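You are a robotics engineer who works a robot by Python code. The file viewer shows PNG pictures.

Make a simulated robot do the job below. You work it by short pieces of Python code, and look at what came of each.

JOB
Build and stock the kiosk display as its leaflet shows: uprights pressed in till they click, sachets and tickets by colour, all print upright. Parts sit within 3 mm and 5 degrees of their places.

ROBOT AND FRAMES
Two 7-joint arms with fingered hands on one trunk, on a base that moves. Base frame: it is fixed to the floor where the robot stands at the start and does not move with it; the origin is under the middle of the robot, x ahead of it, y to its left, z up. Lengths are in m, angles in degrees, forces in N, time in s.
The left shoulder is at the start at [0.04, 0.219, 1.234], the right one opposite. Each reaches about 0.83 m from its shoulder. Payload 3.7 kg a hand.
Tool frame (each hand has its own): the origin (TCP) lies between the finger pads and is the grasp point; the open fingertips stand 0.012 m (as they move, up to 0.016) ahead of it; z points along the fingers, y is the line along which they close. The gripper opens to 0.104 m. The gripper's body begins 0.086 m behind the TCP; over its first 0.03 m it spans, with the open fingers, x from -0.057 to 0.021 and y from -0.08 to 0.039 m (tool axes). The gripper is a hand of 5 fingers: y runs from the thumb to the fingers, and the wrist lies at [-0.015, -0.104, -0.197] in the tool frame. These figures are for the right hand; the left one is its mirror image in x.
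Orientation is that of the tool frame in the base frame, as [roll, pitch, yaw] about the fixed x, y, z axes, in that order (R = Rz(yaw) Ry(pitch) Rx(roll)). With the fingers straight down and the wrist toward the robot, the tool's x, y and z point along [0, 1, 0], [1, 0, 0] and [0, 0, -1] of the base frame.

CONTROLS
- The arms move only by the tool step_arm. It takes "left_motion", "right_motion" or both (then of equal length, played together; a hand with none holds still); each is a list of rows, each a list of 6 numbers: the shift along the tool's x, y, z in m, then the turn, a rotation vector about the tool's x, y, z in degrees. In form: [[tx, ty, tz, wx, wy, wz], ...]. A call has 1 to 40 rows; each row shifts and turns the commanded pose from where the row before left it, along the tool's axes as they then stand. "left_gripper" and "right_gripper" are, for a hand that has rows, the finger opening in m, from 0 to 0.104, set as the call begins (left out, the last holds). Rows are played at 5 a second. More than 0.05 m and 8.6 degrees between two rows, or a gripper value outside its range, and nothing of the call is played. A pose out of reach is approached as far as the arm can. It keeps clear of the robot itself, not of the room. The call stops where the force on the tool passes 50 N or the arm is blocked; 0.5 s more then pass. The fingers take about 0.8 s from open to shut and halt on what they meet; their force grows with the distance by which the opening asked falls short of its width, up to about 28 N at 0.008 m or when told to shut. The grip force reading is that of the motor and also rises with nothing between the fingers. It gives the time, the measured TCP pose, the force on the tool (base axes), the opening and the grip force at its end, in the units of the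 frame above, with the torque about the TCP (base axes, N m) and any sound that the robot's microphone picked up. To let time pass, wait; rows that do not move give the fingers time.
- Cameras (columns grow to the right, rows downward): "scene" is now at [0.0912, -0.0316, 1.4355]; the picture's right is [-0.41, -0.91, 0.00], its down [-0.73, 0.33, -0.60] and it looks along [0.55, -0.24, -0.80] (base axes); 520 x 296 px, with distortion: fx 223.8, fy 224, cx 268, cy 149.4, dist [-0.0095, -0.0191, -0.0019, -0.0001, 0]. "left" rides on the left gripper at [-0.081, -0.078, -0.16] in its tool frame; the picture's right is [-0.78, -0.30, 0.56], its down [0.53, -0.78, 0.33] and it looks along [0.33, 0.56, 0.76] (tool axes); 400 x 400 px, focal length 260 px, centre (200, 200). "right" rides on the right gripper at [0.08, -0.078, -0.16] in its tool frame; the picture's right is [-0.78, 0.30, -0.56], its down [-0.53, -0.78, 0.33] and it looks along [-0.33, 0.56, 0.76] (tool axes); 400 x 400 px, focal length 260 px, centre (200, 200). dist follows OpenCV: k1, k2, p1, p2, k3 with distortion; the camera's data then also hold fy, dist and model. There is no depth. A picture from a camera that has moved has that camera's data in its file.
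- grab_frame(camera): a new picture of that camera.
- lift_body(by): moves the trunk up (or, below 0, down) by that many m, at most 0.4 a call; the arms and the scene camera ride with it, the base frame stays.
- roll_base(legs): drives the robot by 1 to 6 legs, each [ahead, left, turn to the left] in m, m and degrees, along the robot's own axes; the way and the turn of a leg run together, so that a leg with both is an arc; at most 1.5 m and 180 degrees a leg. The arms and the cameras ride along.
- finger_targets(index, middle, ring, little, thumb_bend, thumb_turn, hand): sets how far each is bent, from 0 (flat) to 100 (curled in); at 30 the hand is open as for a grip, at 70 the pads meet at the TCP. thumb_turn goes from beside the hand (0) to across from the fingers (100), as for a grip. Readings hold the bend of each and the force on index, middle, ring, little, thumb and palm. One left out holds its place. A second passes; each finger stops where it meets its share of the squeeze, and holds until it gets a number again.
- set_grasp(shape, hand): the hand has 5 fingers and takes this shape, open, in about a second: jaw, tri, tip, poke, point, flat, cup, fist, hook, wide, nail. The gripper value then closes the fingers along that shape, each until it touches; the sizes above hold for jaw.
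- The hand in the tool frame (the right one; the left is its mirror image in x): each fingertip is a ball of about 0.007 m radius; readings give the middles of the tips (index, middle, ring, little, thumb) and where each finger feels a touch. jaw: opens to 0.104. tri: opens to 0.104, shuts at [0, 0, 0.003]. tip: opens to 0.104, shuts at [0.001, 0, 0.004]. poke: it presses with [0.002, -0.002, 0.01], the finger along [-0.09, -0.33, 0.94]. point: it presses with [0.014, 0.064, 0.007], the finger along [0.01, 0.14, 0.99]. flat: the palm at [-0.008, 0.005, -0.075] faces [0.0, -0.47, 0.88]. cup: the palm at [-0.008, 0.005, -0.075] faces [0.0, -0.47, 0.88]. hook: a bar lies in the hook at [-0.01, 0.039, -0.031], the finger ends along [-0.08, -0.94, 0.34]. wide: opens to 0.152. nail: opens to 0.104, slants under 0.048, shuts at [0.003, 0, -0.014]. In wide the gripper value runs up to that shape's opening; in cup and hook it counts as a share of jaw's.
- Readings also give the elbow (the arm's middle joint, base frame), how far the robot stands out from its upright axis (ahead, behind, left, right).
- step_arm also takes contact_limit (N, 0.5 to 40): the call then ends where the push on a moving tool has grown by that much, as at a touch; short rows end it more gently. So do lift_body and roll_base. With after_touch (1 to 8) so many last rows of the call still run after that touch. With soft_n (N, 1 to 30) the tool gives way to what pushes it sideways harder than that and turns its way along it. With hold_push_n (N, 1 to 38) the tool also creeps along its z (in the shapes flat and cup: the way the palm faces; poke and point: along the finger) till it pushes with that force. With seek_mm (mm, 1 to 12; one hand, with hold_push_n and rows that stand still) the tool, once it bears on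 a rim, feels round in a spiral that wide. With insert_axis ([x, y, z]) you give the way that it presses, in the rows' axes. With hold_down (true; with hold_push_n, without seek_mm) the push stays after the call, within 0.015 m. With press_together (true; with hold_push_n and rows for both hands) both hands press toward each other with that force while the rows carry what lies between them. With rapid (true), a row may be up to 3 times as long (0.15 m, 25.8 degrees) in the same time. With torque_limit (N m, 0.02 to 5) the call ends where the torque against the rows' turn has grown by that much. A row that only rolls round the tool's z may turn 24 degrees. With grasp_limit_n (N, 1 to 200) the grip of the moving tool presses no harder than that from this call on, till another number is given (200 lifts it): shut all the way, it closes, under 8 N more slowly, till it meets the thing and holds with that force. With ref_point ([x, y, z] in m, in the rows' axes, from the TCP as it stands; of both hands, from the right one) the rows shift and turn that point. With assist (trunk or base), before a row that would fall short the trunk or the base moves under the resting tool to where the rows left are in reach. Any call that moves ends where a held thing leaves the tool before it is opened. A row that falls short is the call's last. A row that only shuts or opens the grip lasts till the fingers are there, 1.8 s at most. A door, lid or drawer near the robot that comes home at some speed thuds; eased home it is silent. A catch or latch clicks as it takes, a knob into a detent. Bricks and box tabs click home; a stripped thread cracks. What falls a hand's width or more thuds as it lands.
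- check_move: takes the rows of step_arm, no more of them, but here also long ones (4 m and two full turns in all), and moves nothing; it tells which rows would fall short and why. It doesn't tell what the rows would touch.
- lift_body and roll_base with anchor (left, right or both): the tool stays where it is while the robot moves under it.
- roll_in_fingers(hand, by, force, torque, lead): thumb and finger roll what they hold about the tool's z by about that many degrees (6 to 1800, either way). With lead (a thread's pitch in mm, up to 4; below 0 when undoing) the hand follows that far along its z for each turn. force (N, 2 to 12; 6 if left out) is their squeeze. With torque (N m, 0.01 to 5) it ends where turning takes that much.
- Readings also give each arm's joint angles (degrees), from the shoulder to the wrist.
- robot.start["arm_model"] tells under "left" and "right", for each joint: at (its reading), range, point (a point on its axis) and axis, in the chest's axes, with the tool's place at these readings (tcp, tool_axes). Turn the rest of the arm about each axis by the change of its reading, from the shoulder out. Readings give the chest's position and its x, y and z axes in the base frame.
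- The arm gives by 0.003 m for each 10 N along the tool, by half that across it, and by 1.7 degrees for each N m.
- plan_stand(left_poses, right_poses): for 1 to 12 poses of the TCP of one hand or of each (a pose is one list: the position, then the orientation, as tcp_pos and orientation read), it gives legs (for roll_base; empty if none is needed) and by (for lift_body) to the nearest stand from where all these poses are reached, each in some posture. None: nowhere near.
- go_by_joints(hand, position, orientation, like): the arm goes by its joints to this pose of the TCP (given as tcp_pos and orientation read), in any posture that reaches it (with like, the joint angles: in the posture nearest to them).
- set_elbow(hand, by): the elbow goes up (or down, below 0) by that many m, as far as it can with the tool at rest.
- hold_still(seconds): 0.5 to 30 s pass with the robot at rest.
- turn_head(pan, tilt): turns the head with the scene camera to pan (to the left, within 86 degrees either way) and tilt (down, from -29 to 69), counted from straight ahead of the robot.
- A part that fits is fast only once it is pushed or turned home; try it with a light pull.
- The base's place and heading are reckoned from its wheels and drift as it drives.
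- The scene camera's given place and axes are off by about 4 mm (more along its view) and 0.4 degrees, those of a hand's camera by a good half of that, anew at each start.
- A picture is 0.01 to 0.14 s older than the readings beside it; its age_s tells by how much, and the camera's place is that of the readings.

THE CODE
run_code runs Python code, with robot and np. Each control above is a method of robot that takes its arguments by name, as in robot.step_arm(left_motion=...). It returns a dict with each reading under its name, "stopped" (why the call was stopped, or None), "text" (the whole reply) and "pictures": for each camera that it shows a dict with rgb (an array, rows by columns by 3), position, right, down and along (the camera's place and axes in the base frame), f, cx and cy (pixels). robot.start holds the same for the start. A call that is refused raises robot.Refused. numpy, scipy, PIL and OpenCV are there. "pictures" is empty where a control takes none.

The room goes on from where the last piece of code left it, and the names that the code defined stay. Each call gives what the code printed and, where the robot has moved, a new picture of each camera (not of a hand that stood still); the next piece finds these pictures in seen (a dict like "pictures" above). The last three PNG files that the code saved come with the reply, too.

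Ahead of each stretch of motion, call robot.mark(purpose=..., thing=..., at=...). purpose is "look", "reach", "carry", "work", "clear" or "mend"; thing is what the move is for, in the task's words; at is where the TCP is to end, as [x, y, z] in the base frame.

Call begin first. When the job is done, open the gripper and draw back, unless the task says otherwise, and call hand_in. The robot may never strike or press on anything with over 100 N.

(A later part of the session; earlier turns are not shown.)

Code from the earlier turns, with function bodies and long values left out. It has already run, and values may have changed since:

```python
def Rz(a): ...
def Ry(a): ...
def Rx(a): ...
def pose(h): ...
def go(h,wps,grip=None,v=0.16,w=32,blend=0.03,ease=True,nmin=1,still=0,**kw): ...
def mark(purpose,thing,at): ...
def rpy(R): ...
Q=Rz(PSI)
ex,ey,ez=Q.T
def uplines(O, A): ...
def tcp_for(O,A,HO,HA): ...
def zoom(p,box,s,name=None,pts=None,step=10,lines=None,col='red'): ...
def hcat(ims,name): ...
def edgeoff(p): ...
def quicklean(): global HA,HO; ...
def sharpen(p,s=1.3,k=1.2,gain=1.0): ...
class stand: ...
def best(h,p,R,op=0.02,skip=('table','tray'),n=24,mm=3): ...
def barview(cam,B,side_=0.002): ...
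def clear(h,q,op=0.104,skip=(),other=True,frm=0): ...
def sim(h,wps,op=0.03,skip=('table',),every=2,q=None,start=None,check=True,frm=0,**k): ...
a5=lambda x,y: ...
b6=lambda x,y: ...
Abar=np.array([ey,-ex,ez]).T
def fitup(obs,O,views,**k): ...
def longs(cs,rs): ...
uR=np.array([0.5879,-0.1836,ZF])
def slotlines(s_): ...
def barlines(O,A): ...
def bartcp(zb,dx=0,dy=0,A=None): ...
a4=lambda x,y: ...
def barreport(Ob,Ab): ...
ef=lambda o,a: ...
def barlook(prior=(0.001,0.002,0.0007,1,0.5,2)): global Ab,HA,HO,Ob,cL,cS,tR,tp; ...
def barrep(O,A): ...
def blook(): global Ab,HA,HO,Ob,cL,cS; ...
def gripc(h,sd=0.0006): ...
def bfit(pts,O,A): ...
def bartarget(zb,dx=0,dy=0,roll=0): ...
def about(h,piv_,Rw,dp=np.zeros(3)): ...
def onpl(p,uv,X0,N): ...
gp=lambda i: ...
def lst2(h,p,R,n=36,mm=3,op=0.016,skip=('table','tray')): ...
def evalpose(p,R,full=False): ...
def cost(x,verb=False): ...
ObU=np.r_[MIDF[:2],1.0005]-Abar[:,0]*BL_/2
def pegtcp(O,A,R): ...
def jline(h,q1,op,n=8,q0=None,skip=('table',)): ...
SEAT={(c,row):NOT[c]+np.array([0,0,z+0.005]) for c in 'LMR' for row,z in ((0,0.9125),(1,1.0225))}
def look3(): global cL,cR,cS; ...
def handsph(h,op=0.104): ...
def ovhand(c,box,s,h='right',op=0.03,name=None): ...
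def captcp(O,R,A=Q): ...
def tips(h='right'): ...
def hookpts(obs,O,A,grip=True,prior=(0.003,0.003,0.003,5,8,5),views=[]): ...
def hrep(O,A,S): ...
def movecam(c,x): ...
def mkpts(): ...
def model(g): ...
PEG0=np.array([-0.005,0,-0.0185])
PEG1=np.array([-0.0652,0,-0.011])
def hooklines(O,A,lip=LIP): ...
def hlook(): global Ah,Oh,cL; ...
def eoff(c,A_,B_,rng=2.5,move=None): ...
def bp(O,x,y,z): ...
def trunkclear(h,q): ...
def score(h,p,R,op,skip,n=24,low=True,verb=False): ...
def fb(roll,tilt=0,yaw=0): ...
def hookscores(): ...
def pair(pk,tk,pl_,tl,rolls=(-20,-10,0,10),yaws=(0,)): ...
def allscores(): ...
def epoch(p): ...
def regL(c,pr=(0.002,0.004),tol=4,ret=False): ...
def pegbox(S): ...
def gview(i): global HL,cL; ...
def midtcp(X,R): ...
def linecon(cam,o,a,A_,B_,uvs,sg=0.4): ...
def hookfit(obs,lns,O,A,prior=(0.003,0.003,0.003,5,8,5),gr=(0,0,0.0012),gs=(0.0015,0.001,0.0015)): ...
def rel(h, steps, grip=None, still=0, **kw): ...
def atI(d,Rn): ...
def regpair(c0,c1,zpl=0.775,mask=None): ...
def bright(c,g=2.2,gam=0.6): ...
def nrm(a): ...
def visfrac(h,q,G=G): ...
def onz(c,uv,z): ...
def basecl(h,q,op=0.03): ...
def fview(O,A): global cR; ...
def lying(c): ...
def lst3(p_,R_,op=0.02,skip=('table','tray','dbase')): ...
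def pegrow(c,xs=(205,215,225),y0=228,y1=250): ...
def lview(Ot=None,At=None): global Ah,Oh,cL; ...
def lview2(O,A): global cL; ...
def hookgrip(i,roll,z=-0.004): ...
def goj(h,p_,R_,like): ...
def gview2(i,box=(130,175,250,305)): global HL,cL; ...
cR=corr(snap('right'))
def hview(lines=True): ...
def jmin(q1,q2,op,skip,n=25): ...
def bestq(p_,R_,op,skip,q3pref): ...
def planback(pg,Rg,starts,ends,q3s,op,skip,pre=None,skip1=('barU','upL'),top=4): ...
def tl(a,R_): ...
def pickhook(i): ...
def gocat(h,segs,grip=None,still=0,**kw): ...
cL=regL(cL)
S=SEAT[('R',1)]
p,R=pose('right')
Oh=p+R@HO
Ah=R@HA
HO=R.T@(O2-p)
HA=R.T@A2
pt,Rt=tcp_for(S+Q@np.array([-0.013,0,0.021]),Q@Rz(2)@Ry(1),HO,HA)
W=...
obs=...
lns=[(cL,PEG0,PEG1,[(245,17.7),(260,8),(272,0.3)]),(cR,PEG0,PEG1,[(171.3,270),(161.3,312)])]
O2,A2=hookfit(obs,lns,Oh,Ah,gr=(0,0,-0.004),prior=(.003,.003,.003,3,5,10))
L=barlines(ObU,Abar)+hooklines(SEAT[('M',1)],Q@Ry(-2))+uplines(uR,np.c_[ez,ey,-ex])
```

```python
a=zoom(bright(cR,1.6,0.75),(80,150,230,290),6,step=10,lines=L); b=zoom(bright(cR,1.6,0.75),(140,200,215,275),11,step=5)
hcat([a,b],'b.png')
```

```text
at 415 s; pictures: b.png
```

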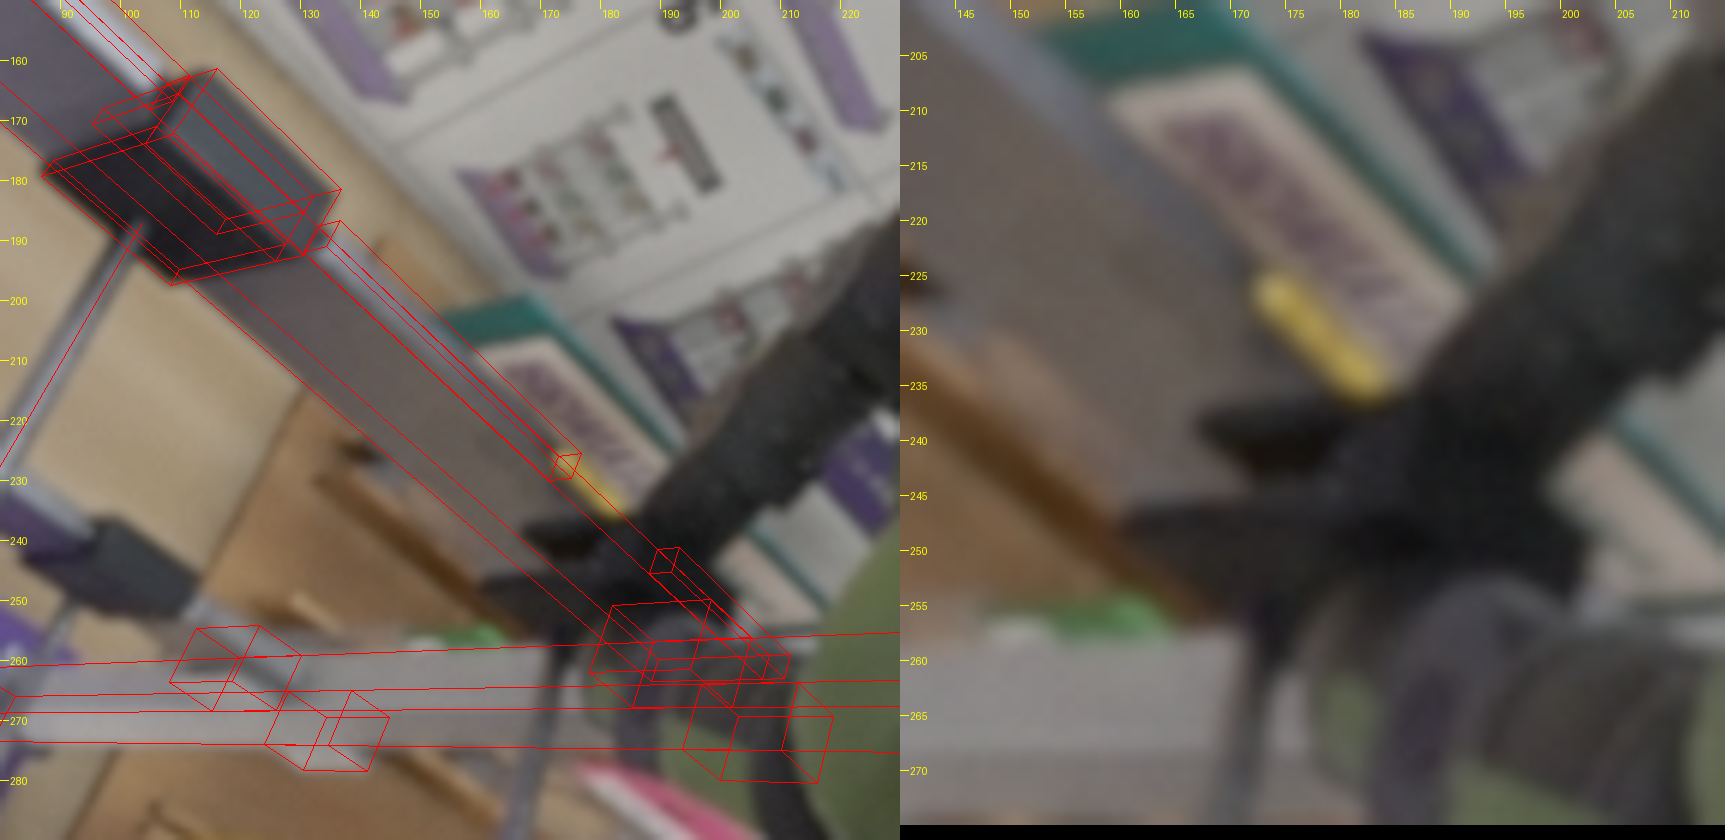

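```python
p,R=pose('right'); HO=R.T@(O2-p); HA=R.T@A2
piv=O2+A2@np.array([0,0,-0.025])
mark('carry','hook 6 to the upper right notch',p+Q@np.array([0.007,-0.004,0.001]))
r=rel('right',[[6.5,-3.8,1.3,0,-0.5,-1.0]],piv=piv,v=0.025,contact_limit=2.5)
hlook()
```

```text
right t 416.4 stop: None p [0.5829, -0.1302, 1.048] o [176.8, 20.5, 86.0] F [0.6, 0.1, -0.8] M [0.01, 0.0, -0.03] w 0.0062 g 7.4 ff [6.3, 0.0, 0.0, 0.0, 6.3, 0.0] 
   q [37.8, -0.9, -20.9, 113.8, -12.6, -111.5, -3.9] E [0.3102, -0.1319, 0.9927]
   >> right joints allow a turn about the tool's z of: [60.0, -210.0]
regL n 101 [ 1.74 -0.31 -0.01 -0.02 -0.01  0.05] med 0.20
cap rel [-7.5  0.8 20.3] bottom rel [-7.5  0.8 -4.7] roll,pitch,yaw [ 0.  -0.2  1.2]
[0.0018, 0.008, 0.0043] [0.0014, -0.0119, 0.0029] [6.3, 0.0, 0.0, 0.0, 6.3, 0.0]
at 416 s; pictures: scene, right, a.png, b.png
```

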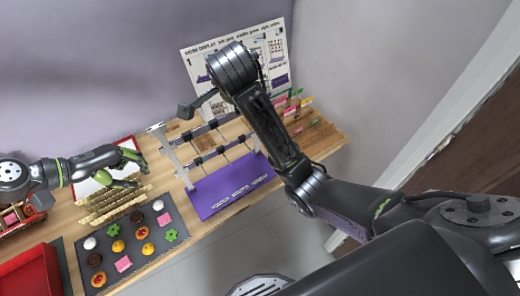

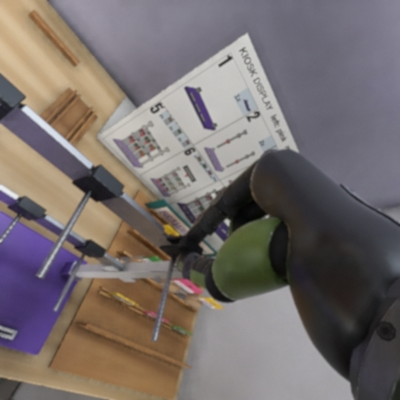

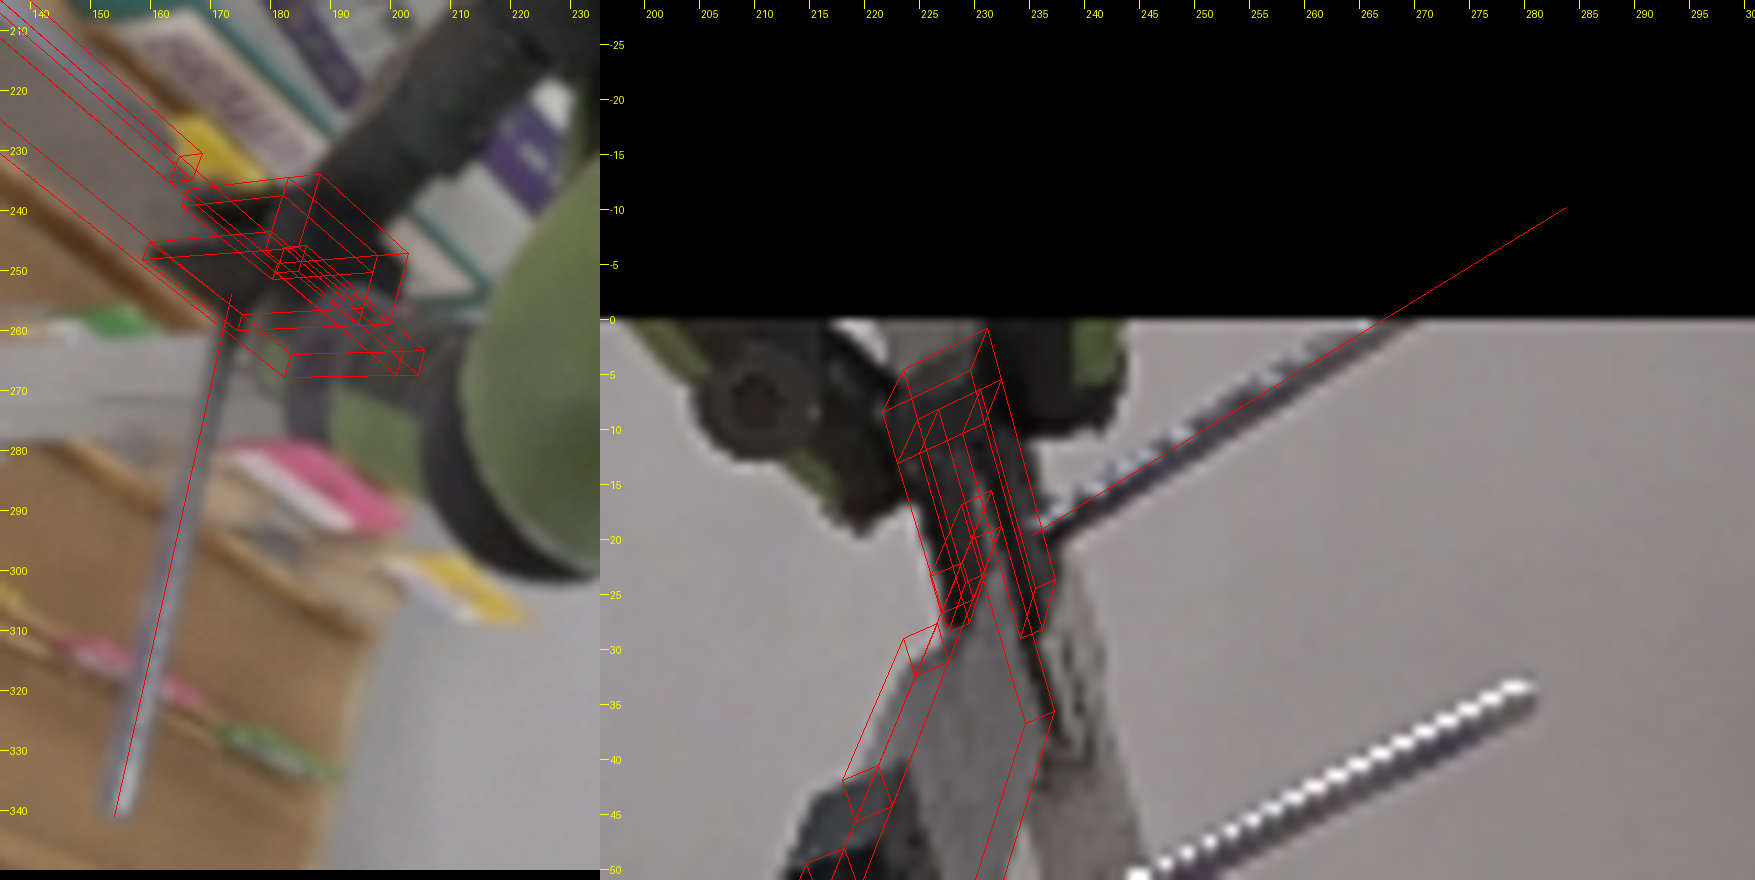

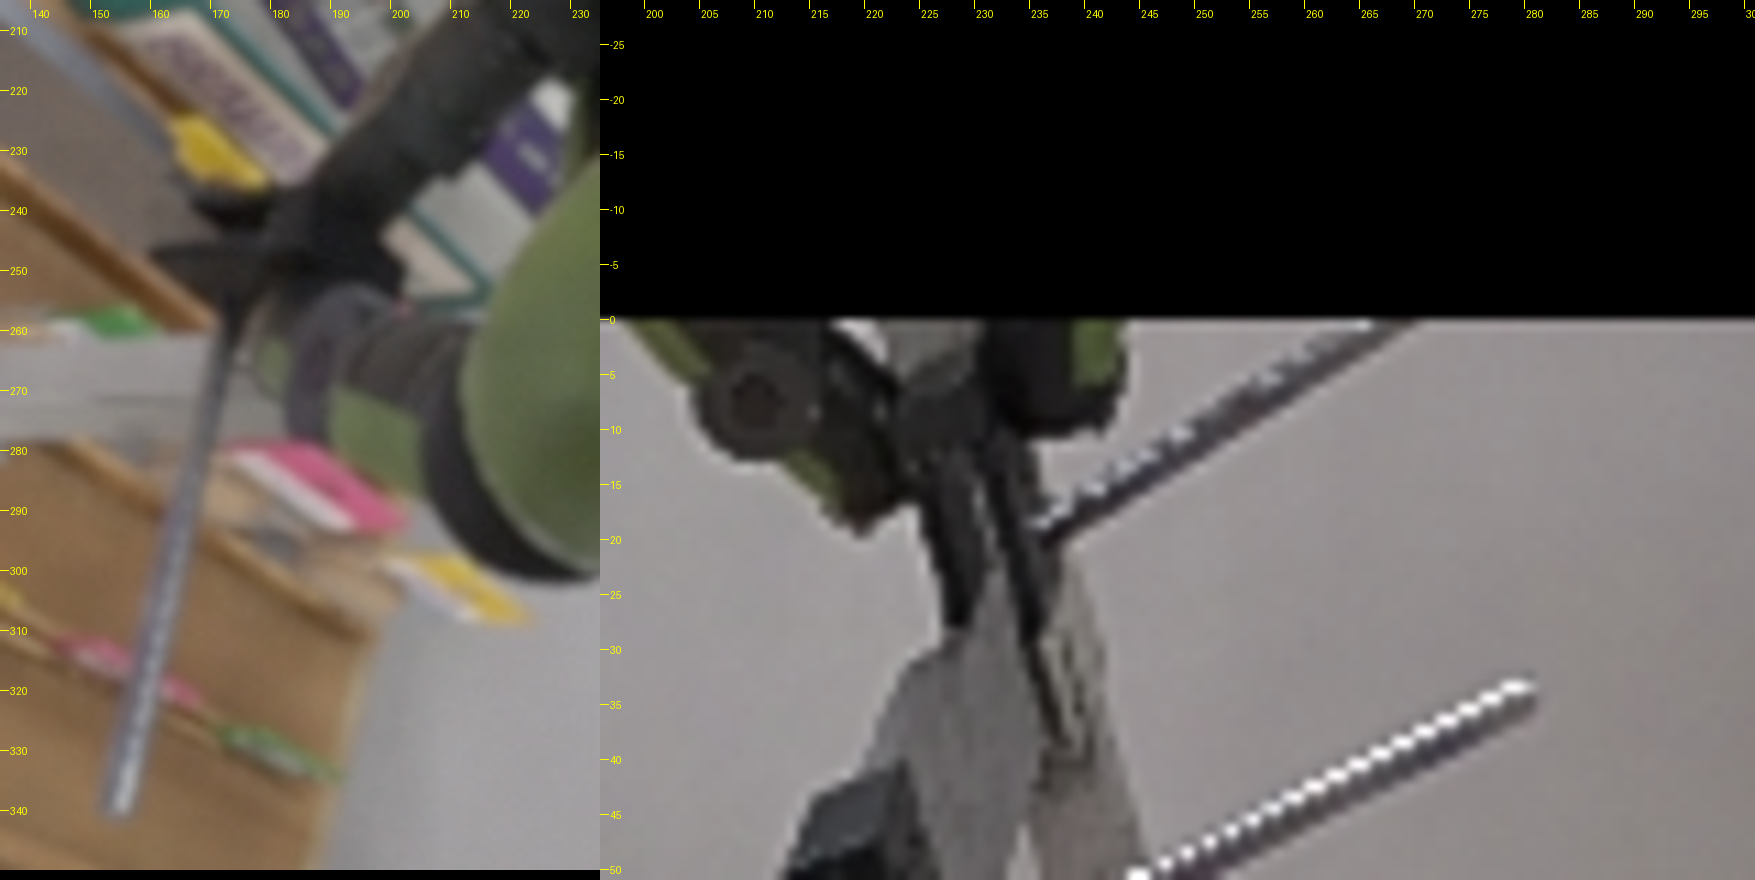

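```python
p,R=pose('right')
mark('carry','hook 6 into the upper right notch',p+Q@np.array([0.008,0,-0.001]))
r=rel('right',[[8.0,-0.4,-1.0]],v=0.02,contact_limit=2.5)
hlook()
```

```text
right t 417.6 stop: None p [0.5909, -0.1334, 1.0462] o [177.2, 20.6, 86.0] F [0.8, 0.6, 0.0] M [0.0, -0.01, 0.01] w 0.0062 g 7.7 ff [6.4, 0.0, 0.1, 0.1, 6.4, 0.0] 
   q [38.4, -1.0, -20.7, 112.0, -12.3, -110.4, -3.8] E [0.3086, -0.135, 0.9968]
   >> right joints allow a turn about the tool's z of: [60.0, -200.0]
regL n 101 [ 1.76 -0.34 -0.1  -0.02 -0.    0.06] med 0.15
cap rel [ 0.6 -2.1 18.5] bottom rel [ 0.5 -2.1 -6.5] roll,pitch,yaw [-0.   0.2  1. ]
[0.0018, 0.008, 0.0043] [0.0014, -0.0119, 0.0029] [6.4, 0.0, 0.1, 0.1, 6.4, 0.0]
at 418 s; pictures: scene, right, a.png, b.png
```

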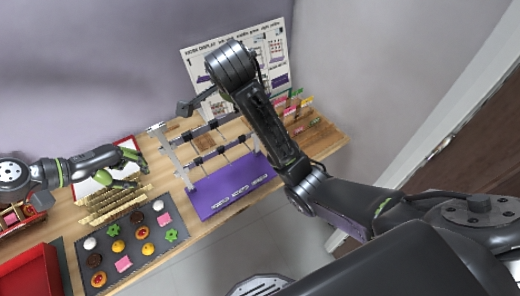

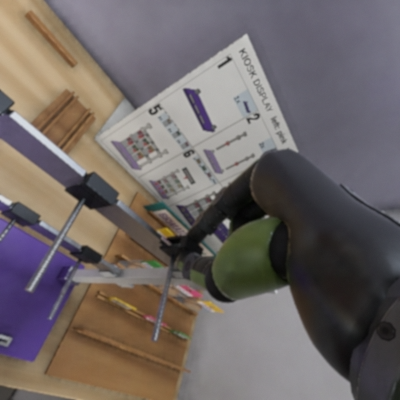

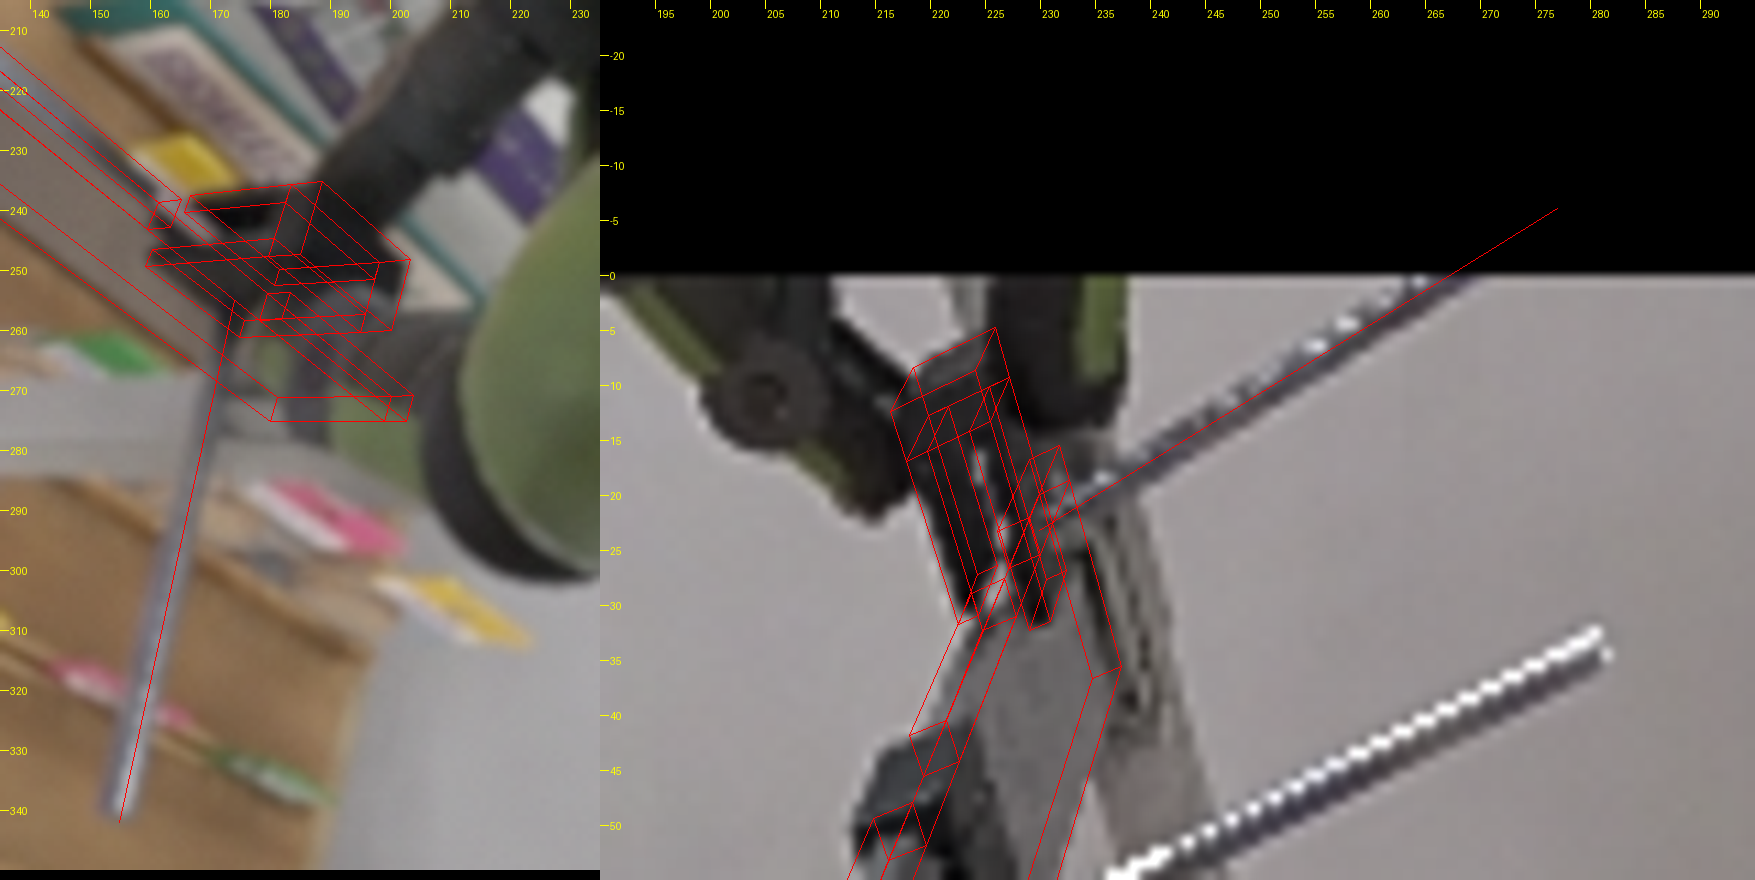

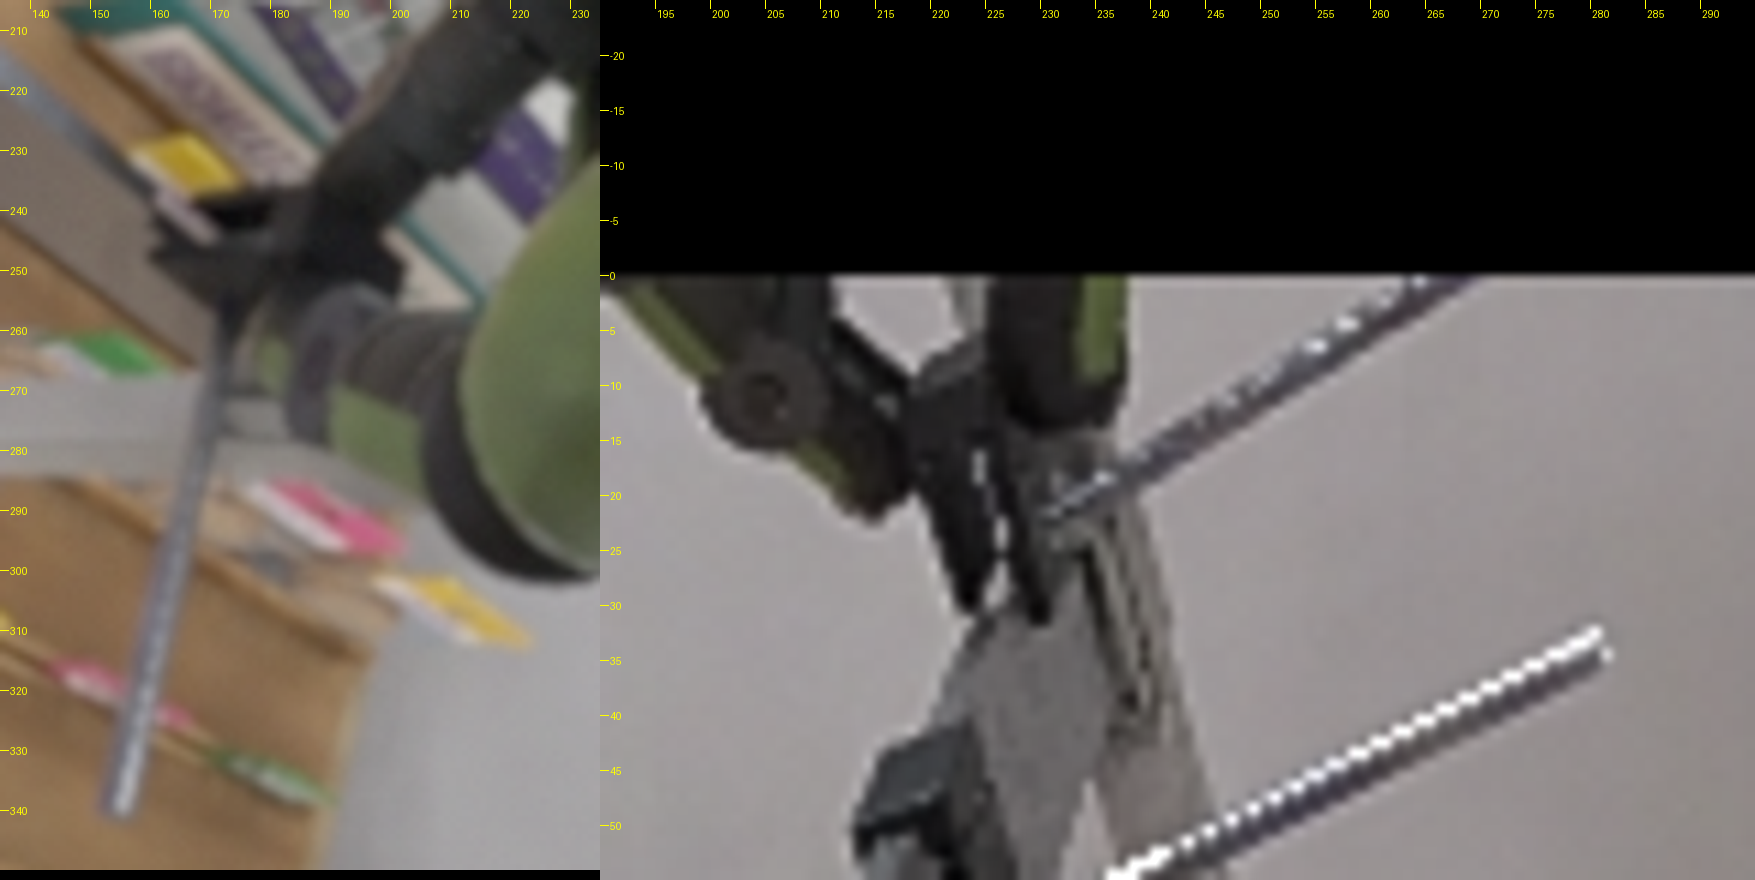

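```python
p,R=pose('right')
mark('carry','hook 6 onto the upper bar',p+Q@np.array([0,0.0015,-0.008]))
r=rel('right',[[0,1.2,-2.5],[0,1.4,-8]],v=0.02,contact_limit=2.5)
hlook()
```

```text
right t 418.8 stop: None p [0.5912, -0.1308, 1.0378] o [177.0, 20.6, 86.2] F [0.8, 0.3, -0.2] M [0.0, 0.02, -0.02] w 0.0062 g 8.0 ff [6.4, 0.1, 0.1, 0.1, 6.3, 0.0] 
   q [37.1, -1.0, -21.2, 111.9, -12.7, -109.2, -3.3] E [0.3046, -0.1299, 0.996]
   >> right joints allow a turn about the tool's z of: [60.0, -200.0]
regL n 103 [ 1.77 -0.36 -0.1  -0.03 -0.01  0.06] med 0.13
cap rel [ 0.8  0.5 10.1] bottom rel [  0.8   0.5 -14.9] roll,pitch,yaw [-0.   0.   1.3]
[0.0018, 0.008, 0.0043] [0.0014, -0.0119, 0.0029] [6.4, 0.1, 0.1, 0.1, 6.3, 0.0]
at 419 s; pictures: scene, right, a.png, b.png
```

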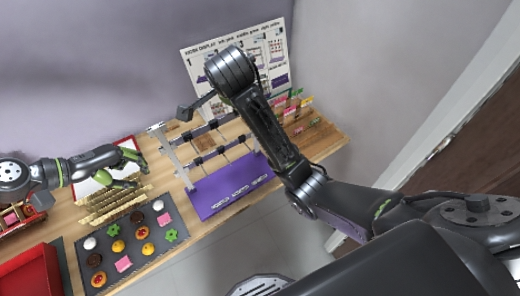

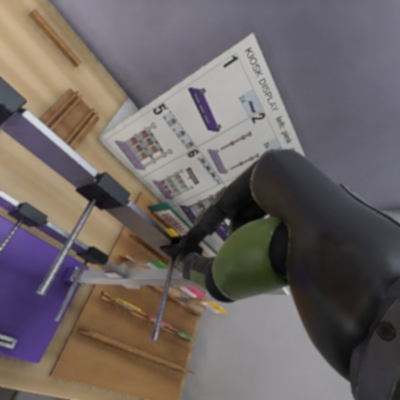

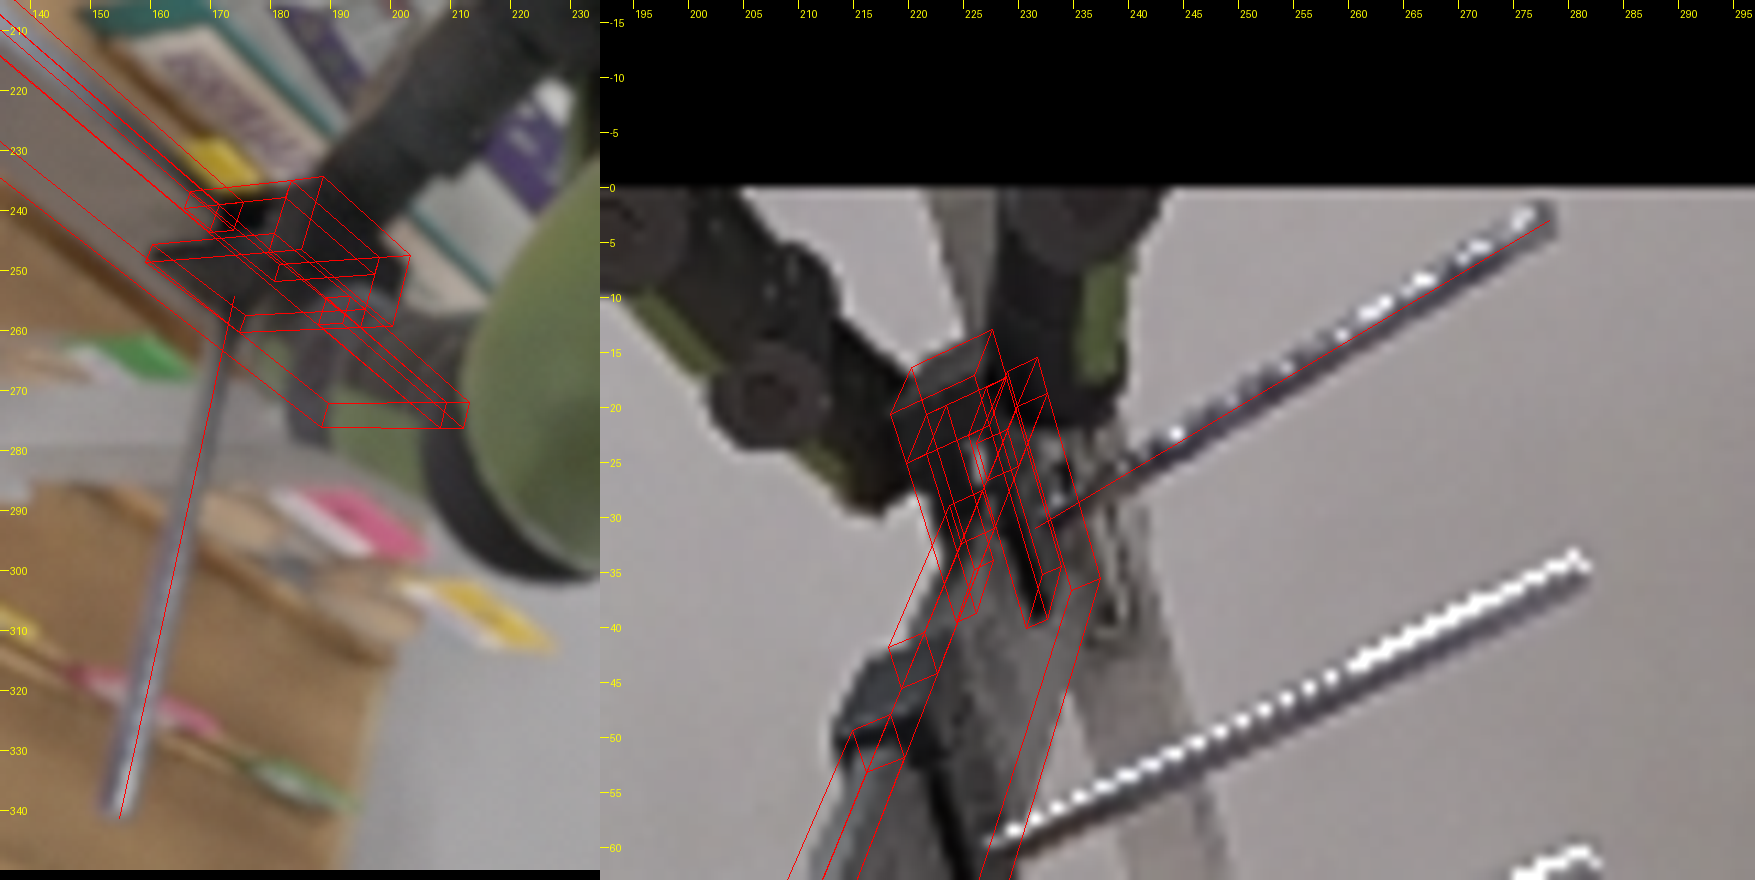

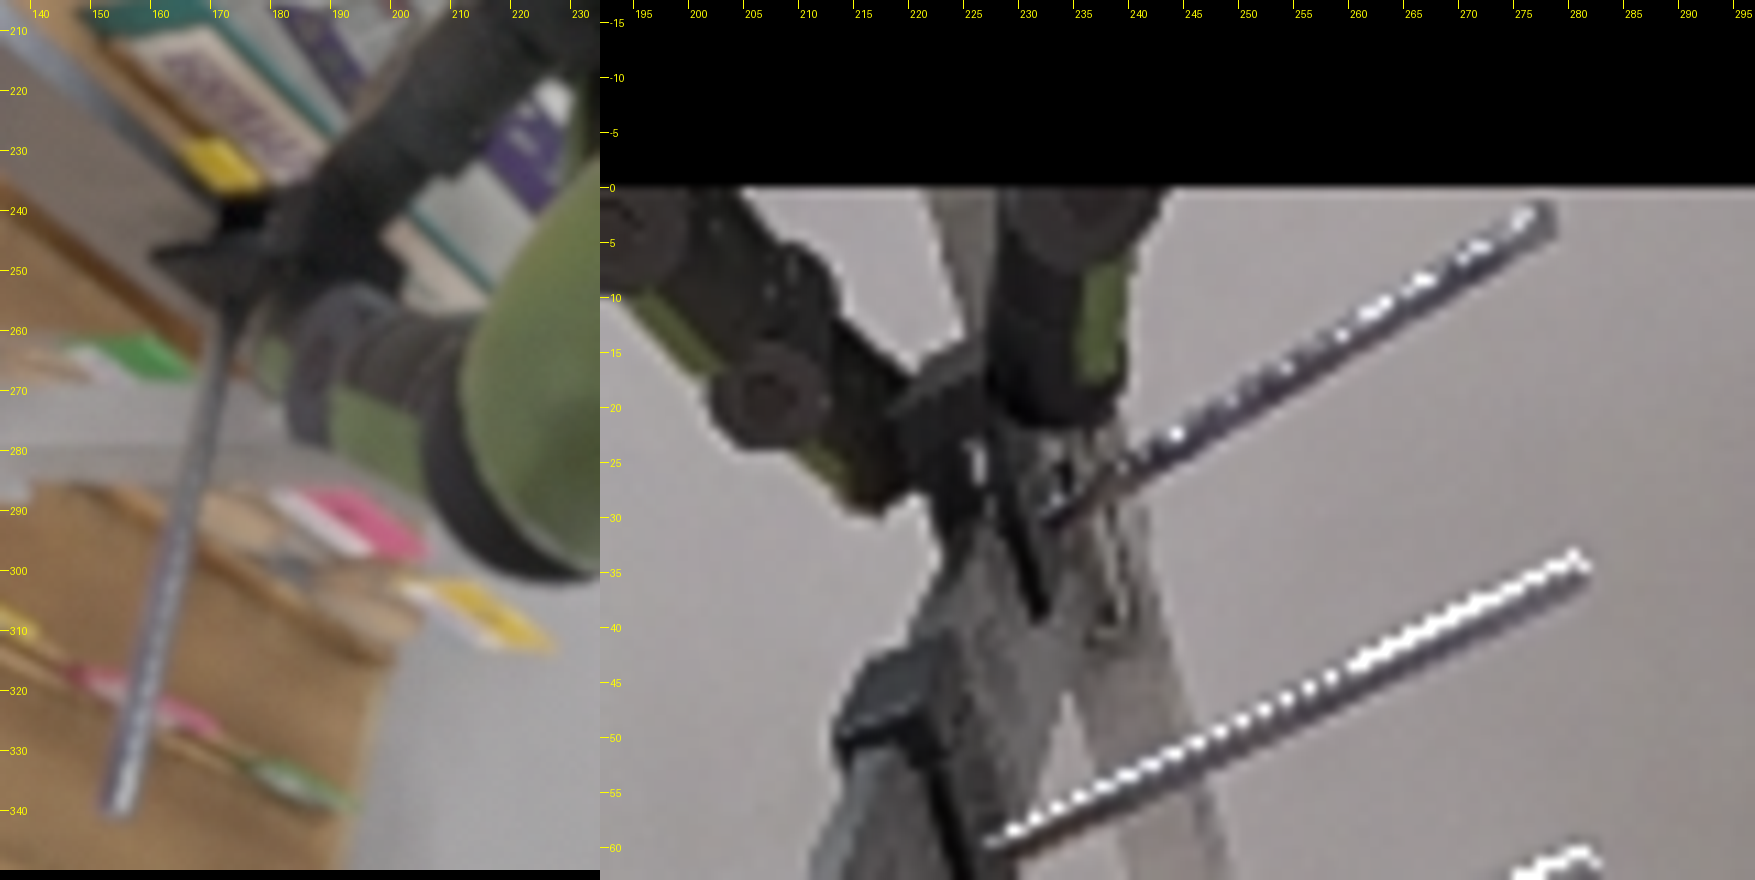

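```python
p,R=pose('right')
mark('carry','hook 6 onto the upper bar',p+Q@np.array([0,0,-0.011]))
r=rel('right',[[0,-0.3,-11]],v=0.02,contact_limit=2.8)
hlook()
```

```text
right t 420.4 stop: None p [0.5918, -0.1306, 1.0282] o [177.0, 20.6, 86.2] F [-1.4, 0.7, -0.1] M [0.02, 0.03, -0.01] w 0.0062 g 7.4 ff [6.4, 0.1, 0.0, 0.1, 6.3, 0.1] 
   q [35.7, -0.7, -21.3, 111.6, -12.8, -107.5, -2.8] E [0.3005, -0.1315, 0.9905]
   >> right joints allow a turn about the tool's z of: [60.0, -200.0]
regL n 102 [ 1.75 -0.3  -0.12 -0.03 -0.    0.06] med 0.15
cap rel [1.4 0.7 0.5] bottom rel [  1.4   0.7 -24.5] roll,pitch,yaw [-0.   0.   1.3]
[0.0018, 0.008, 0.0043] [0.0014, -0.0119, 0.0029] [6.4, 0.1, 0.0, 0.1, 6.3, 0.1]
at 420 s; pictures: scene, right, a.png, b.png
```

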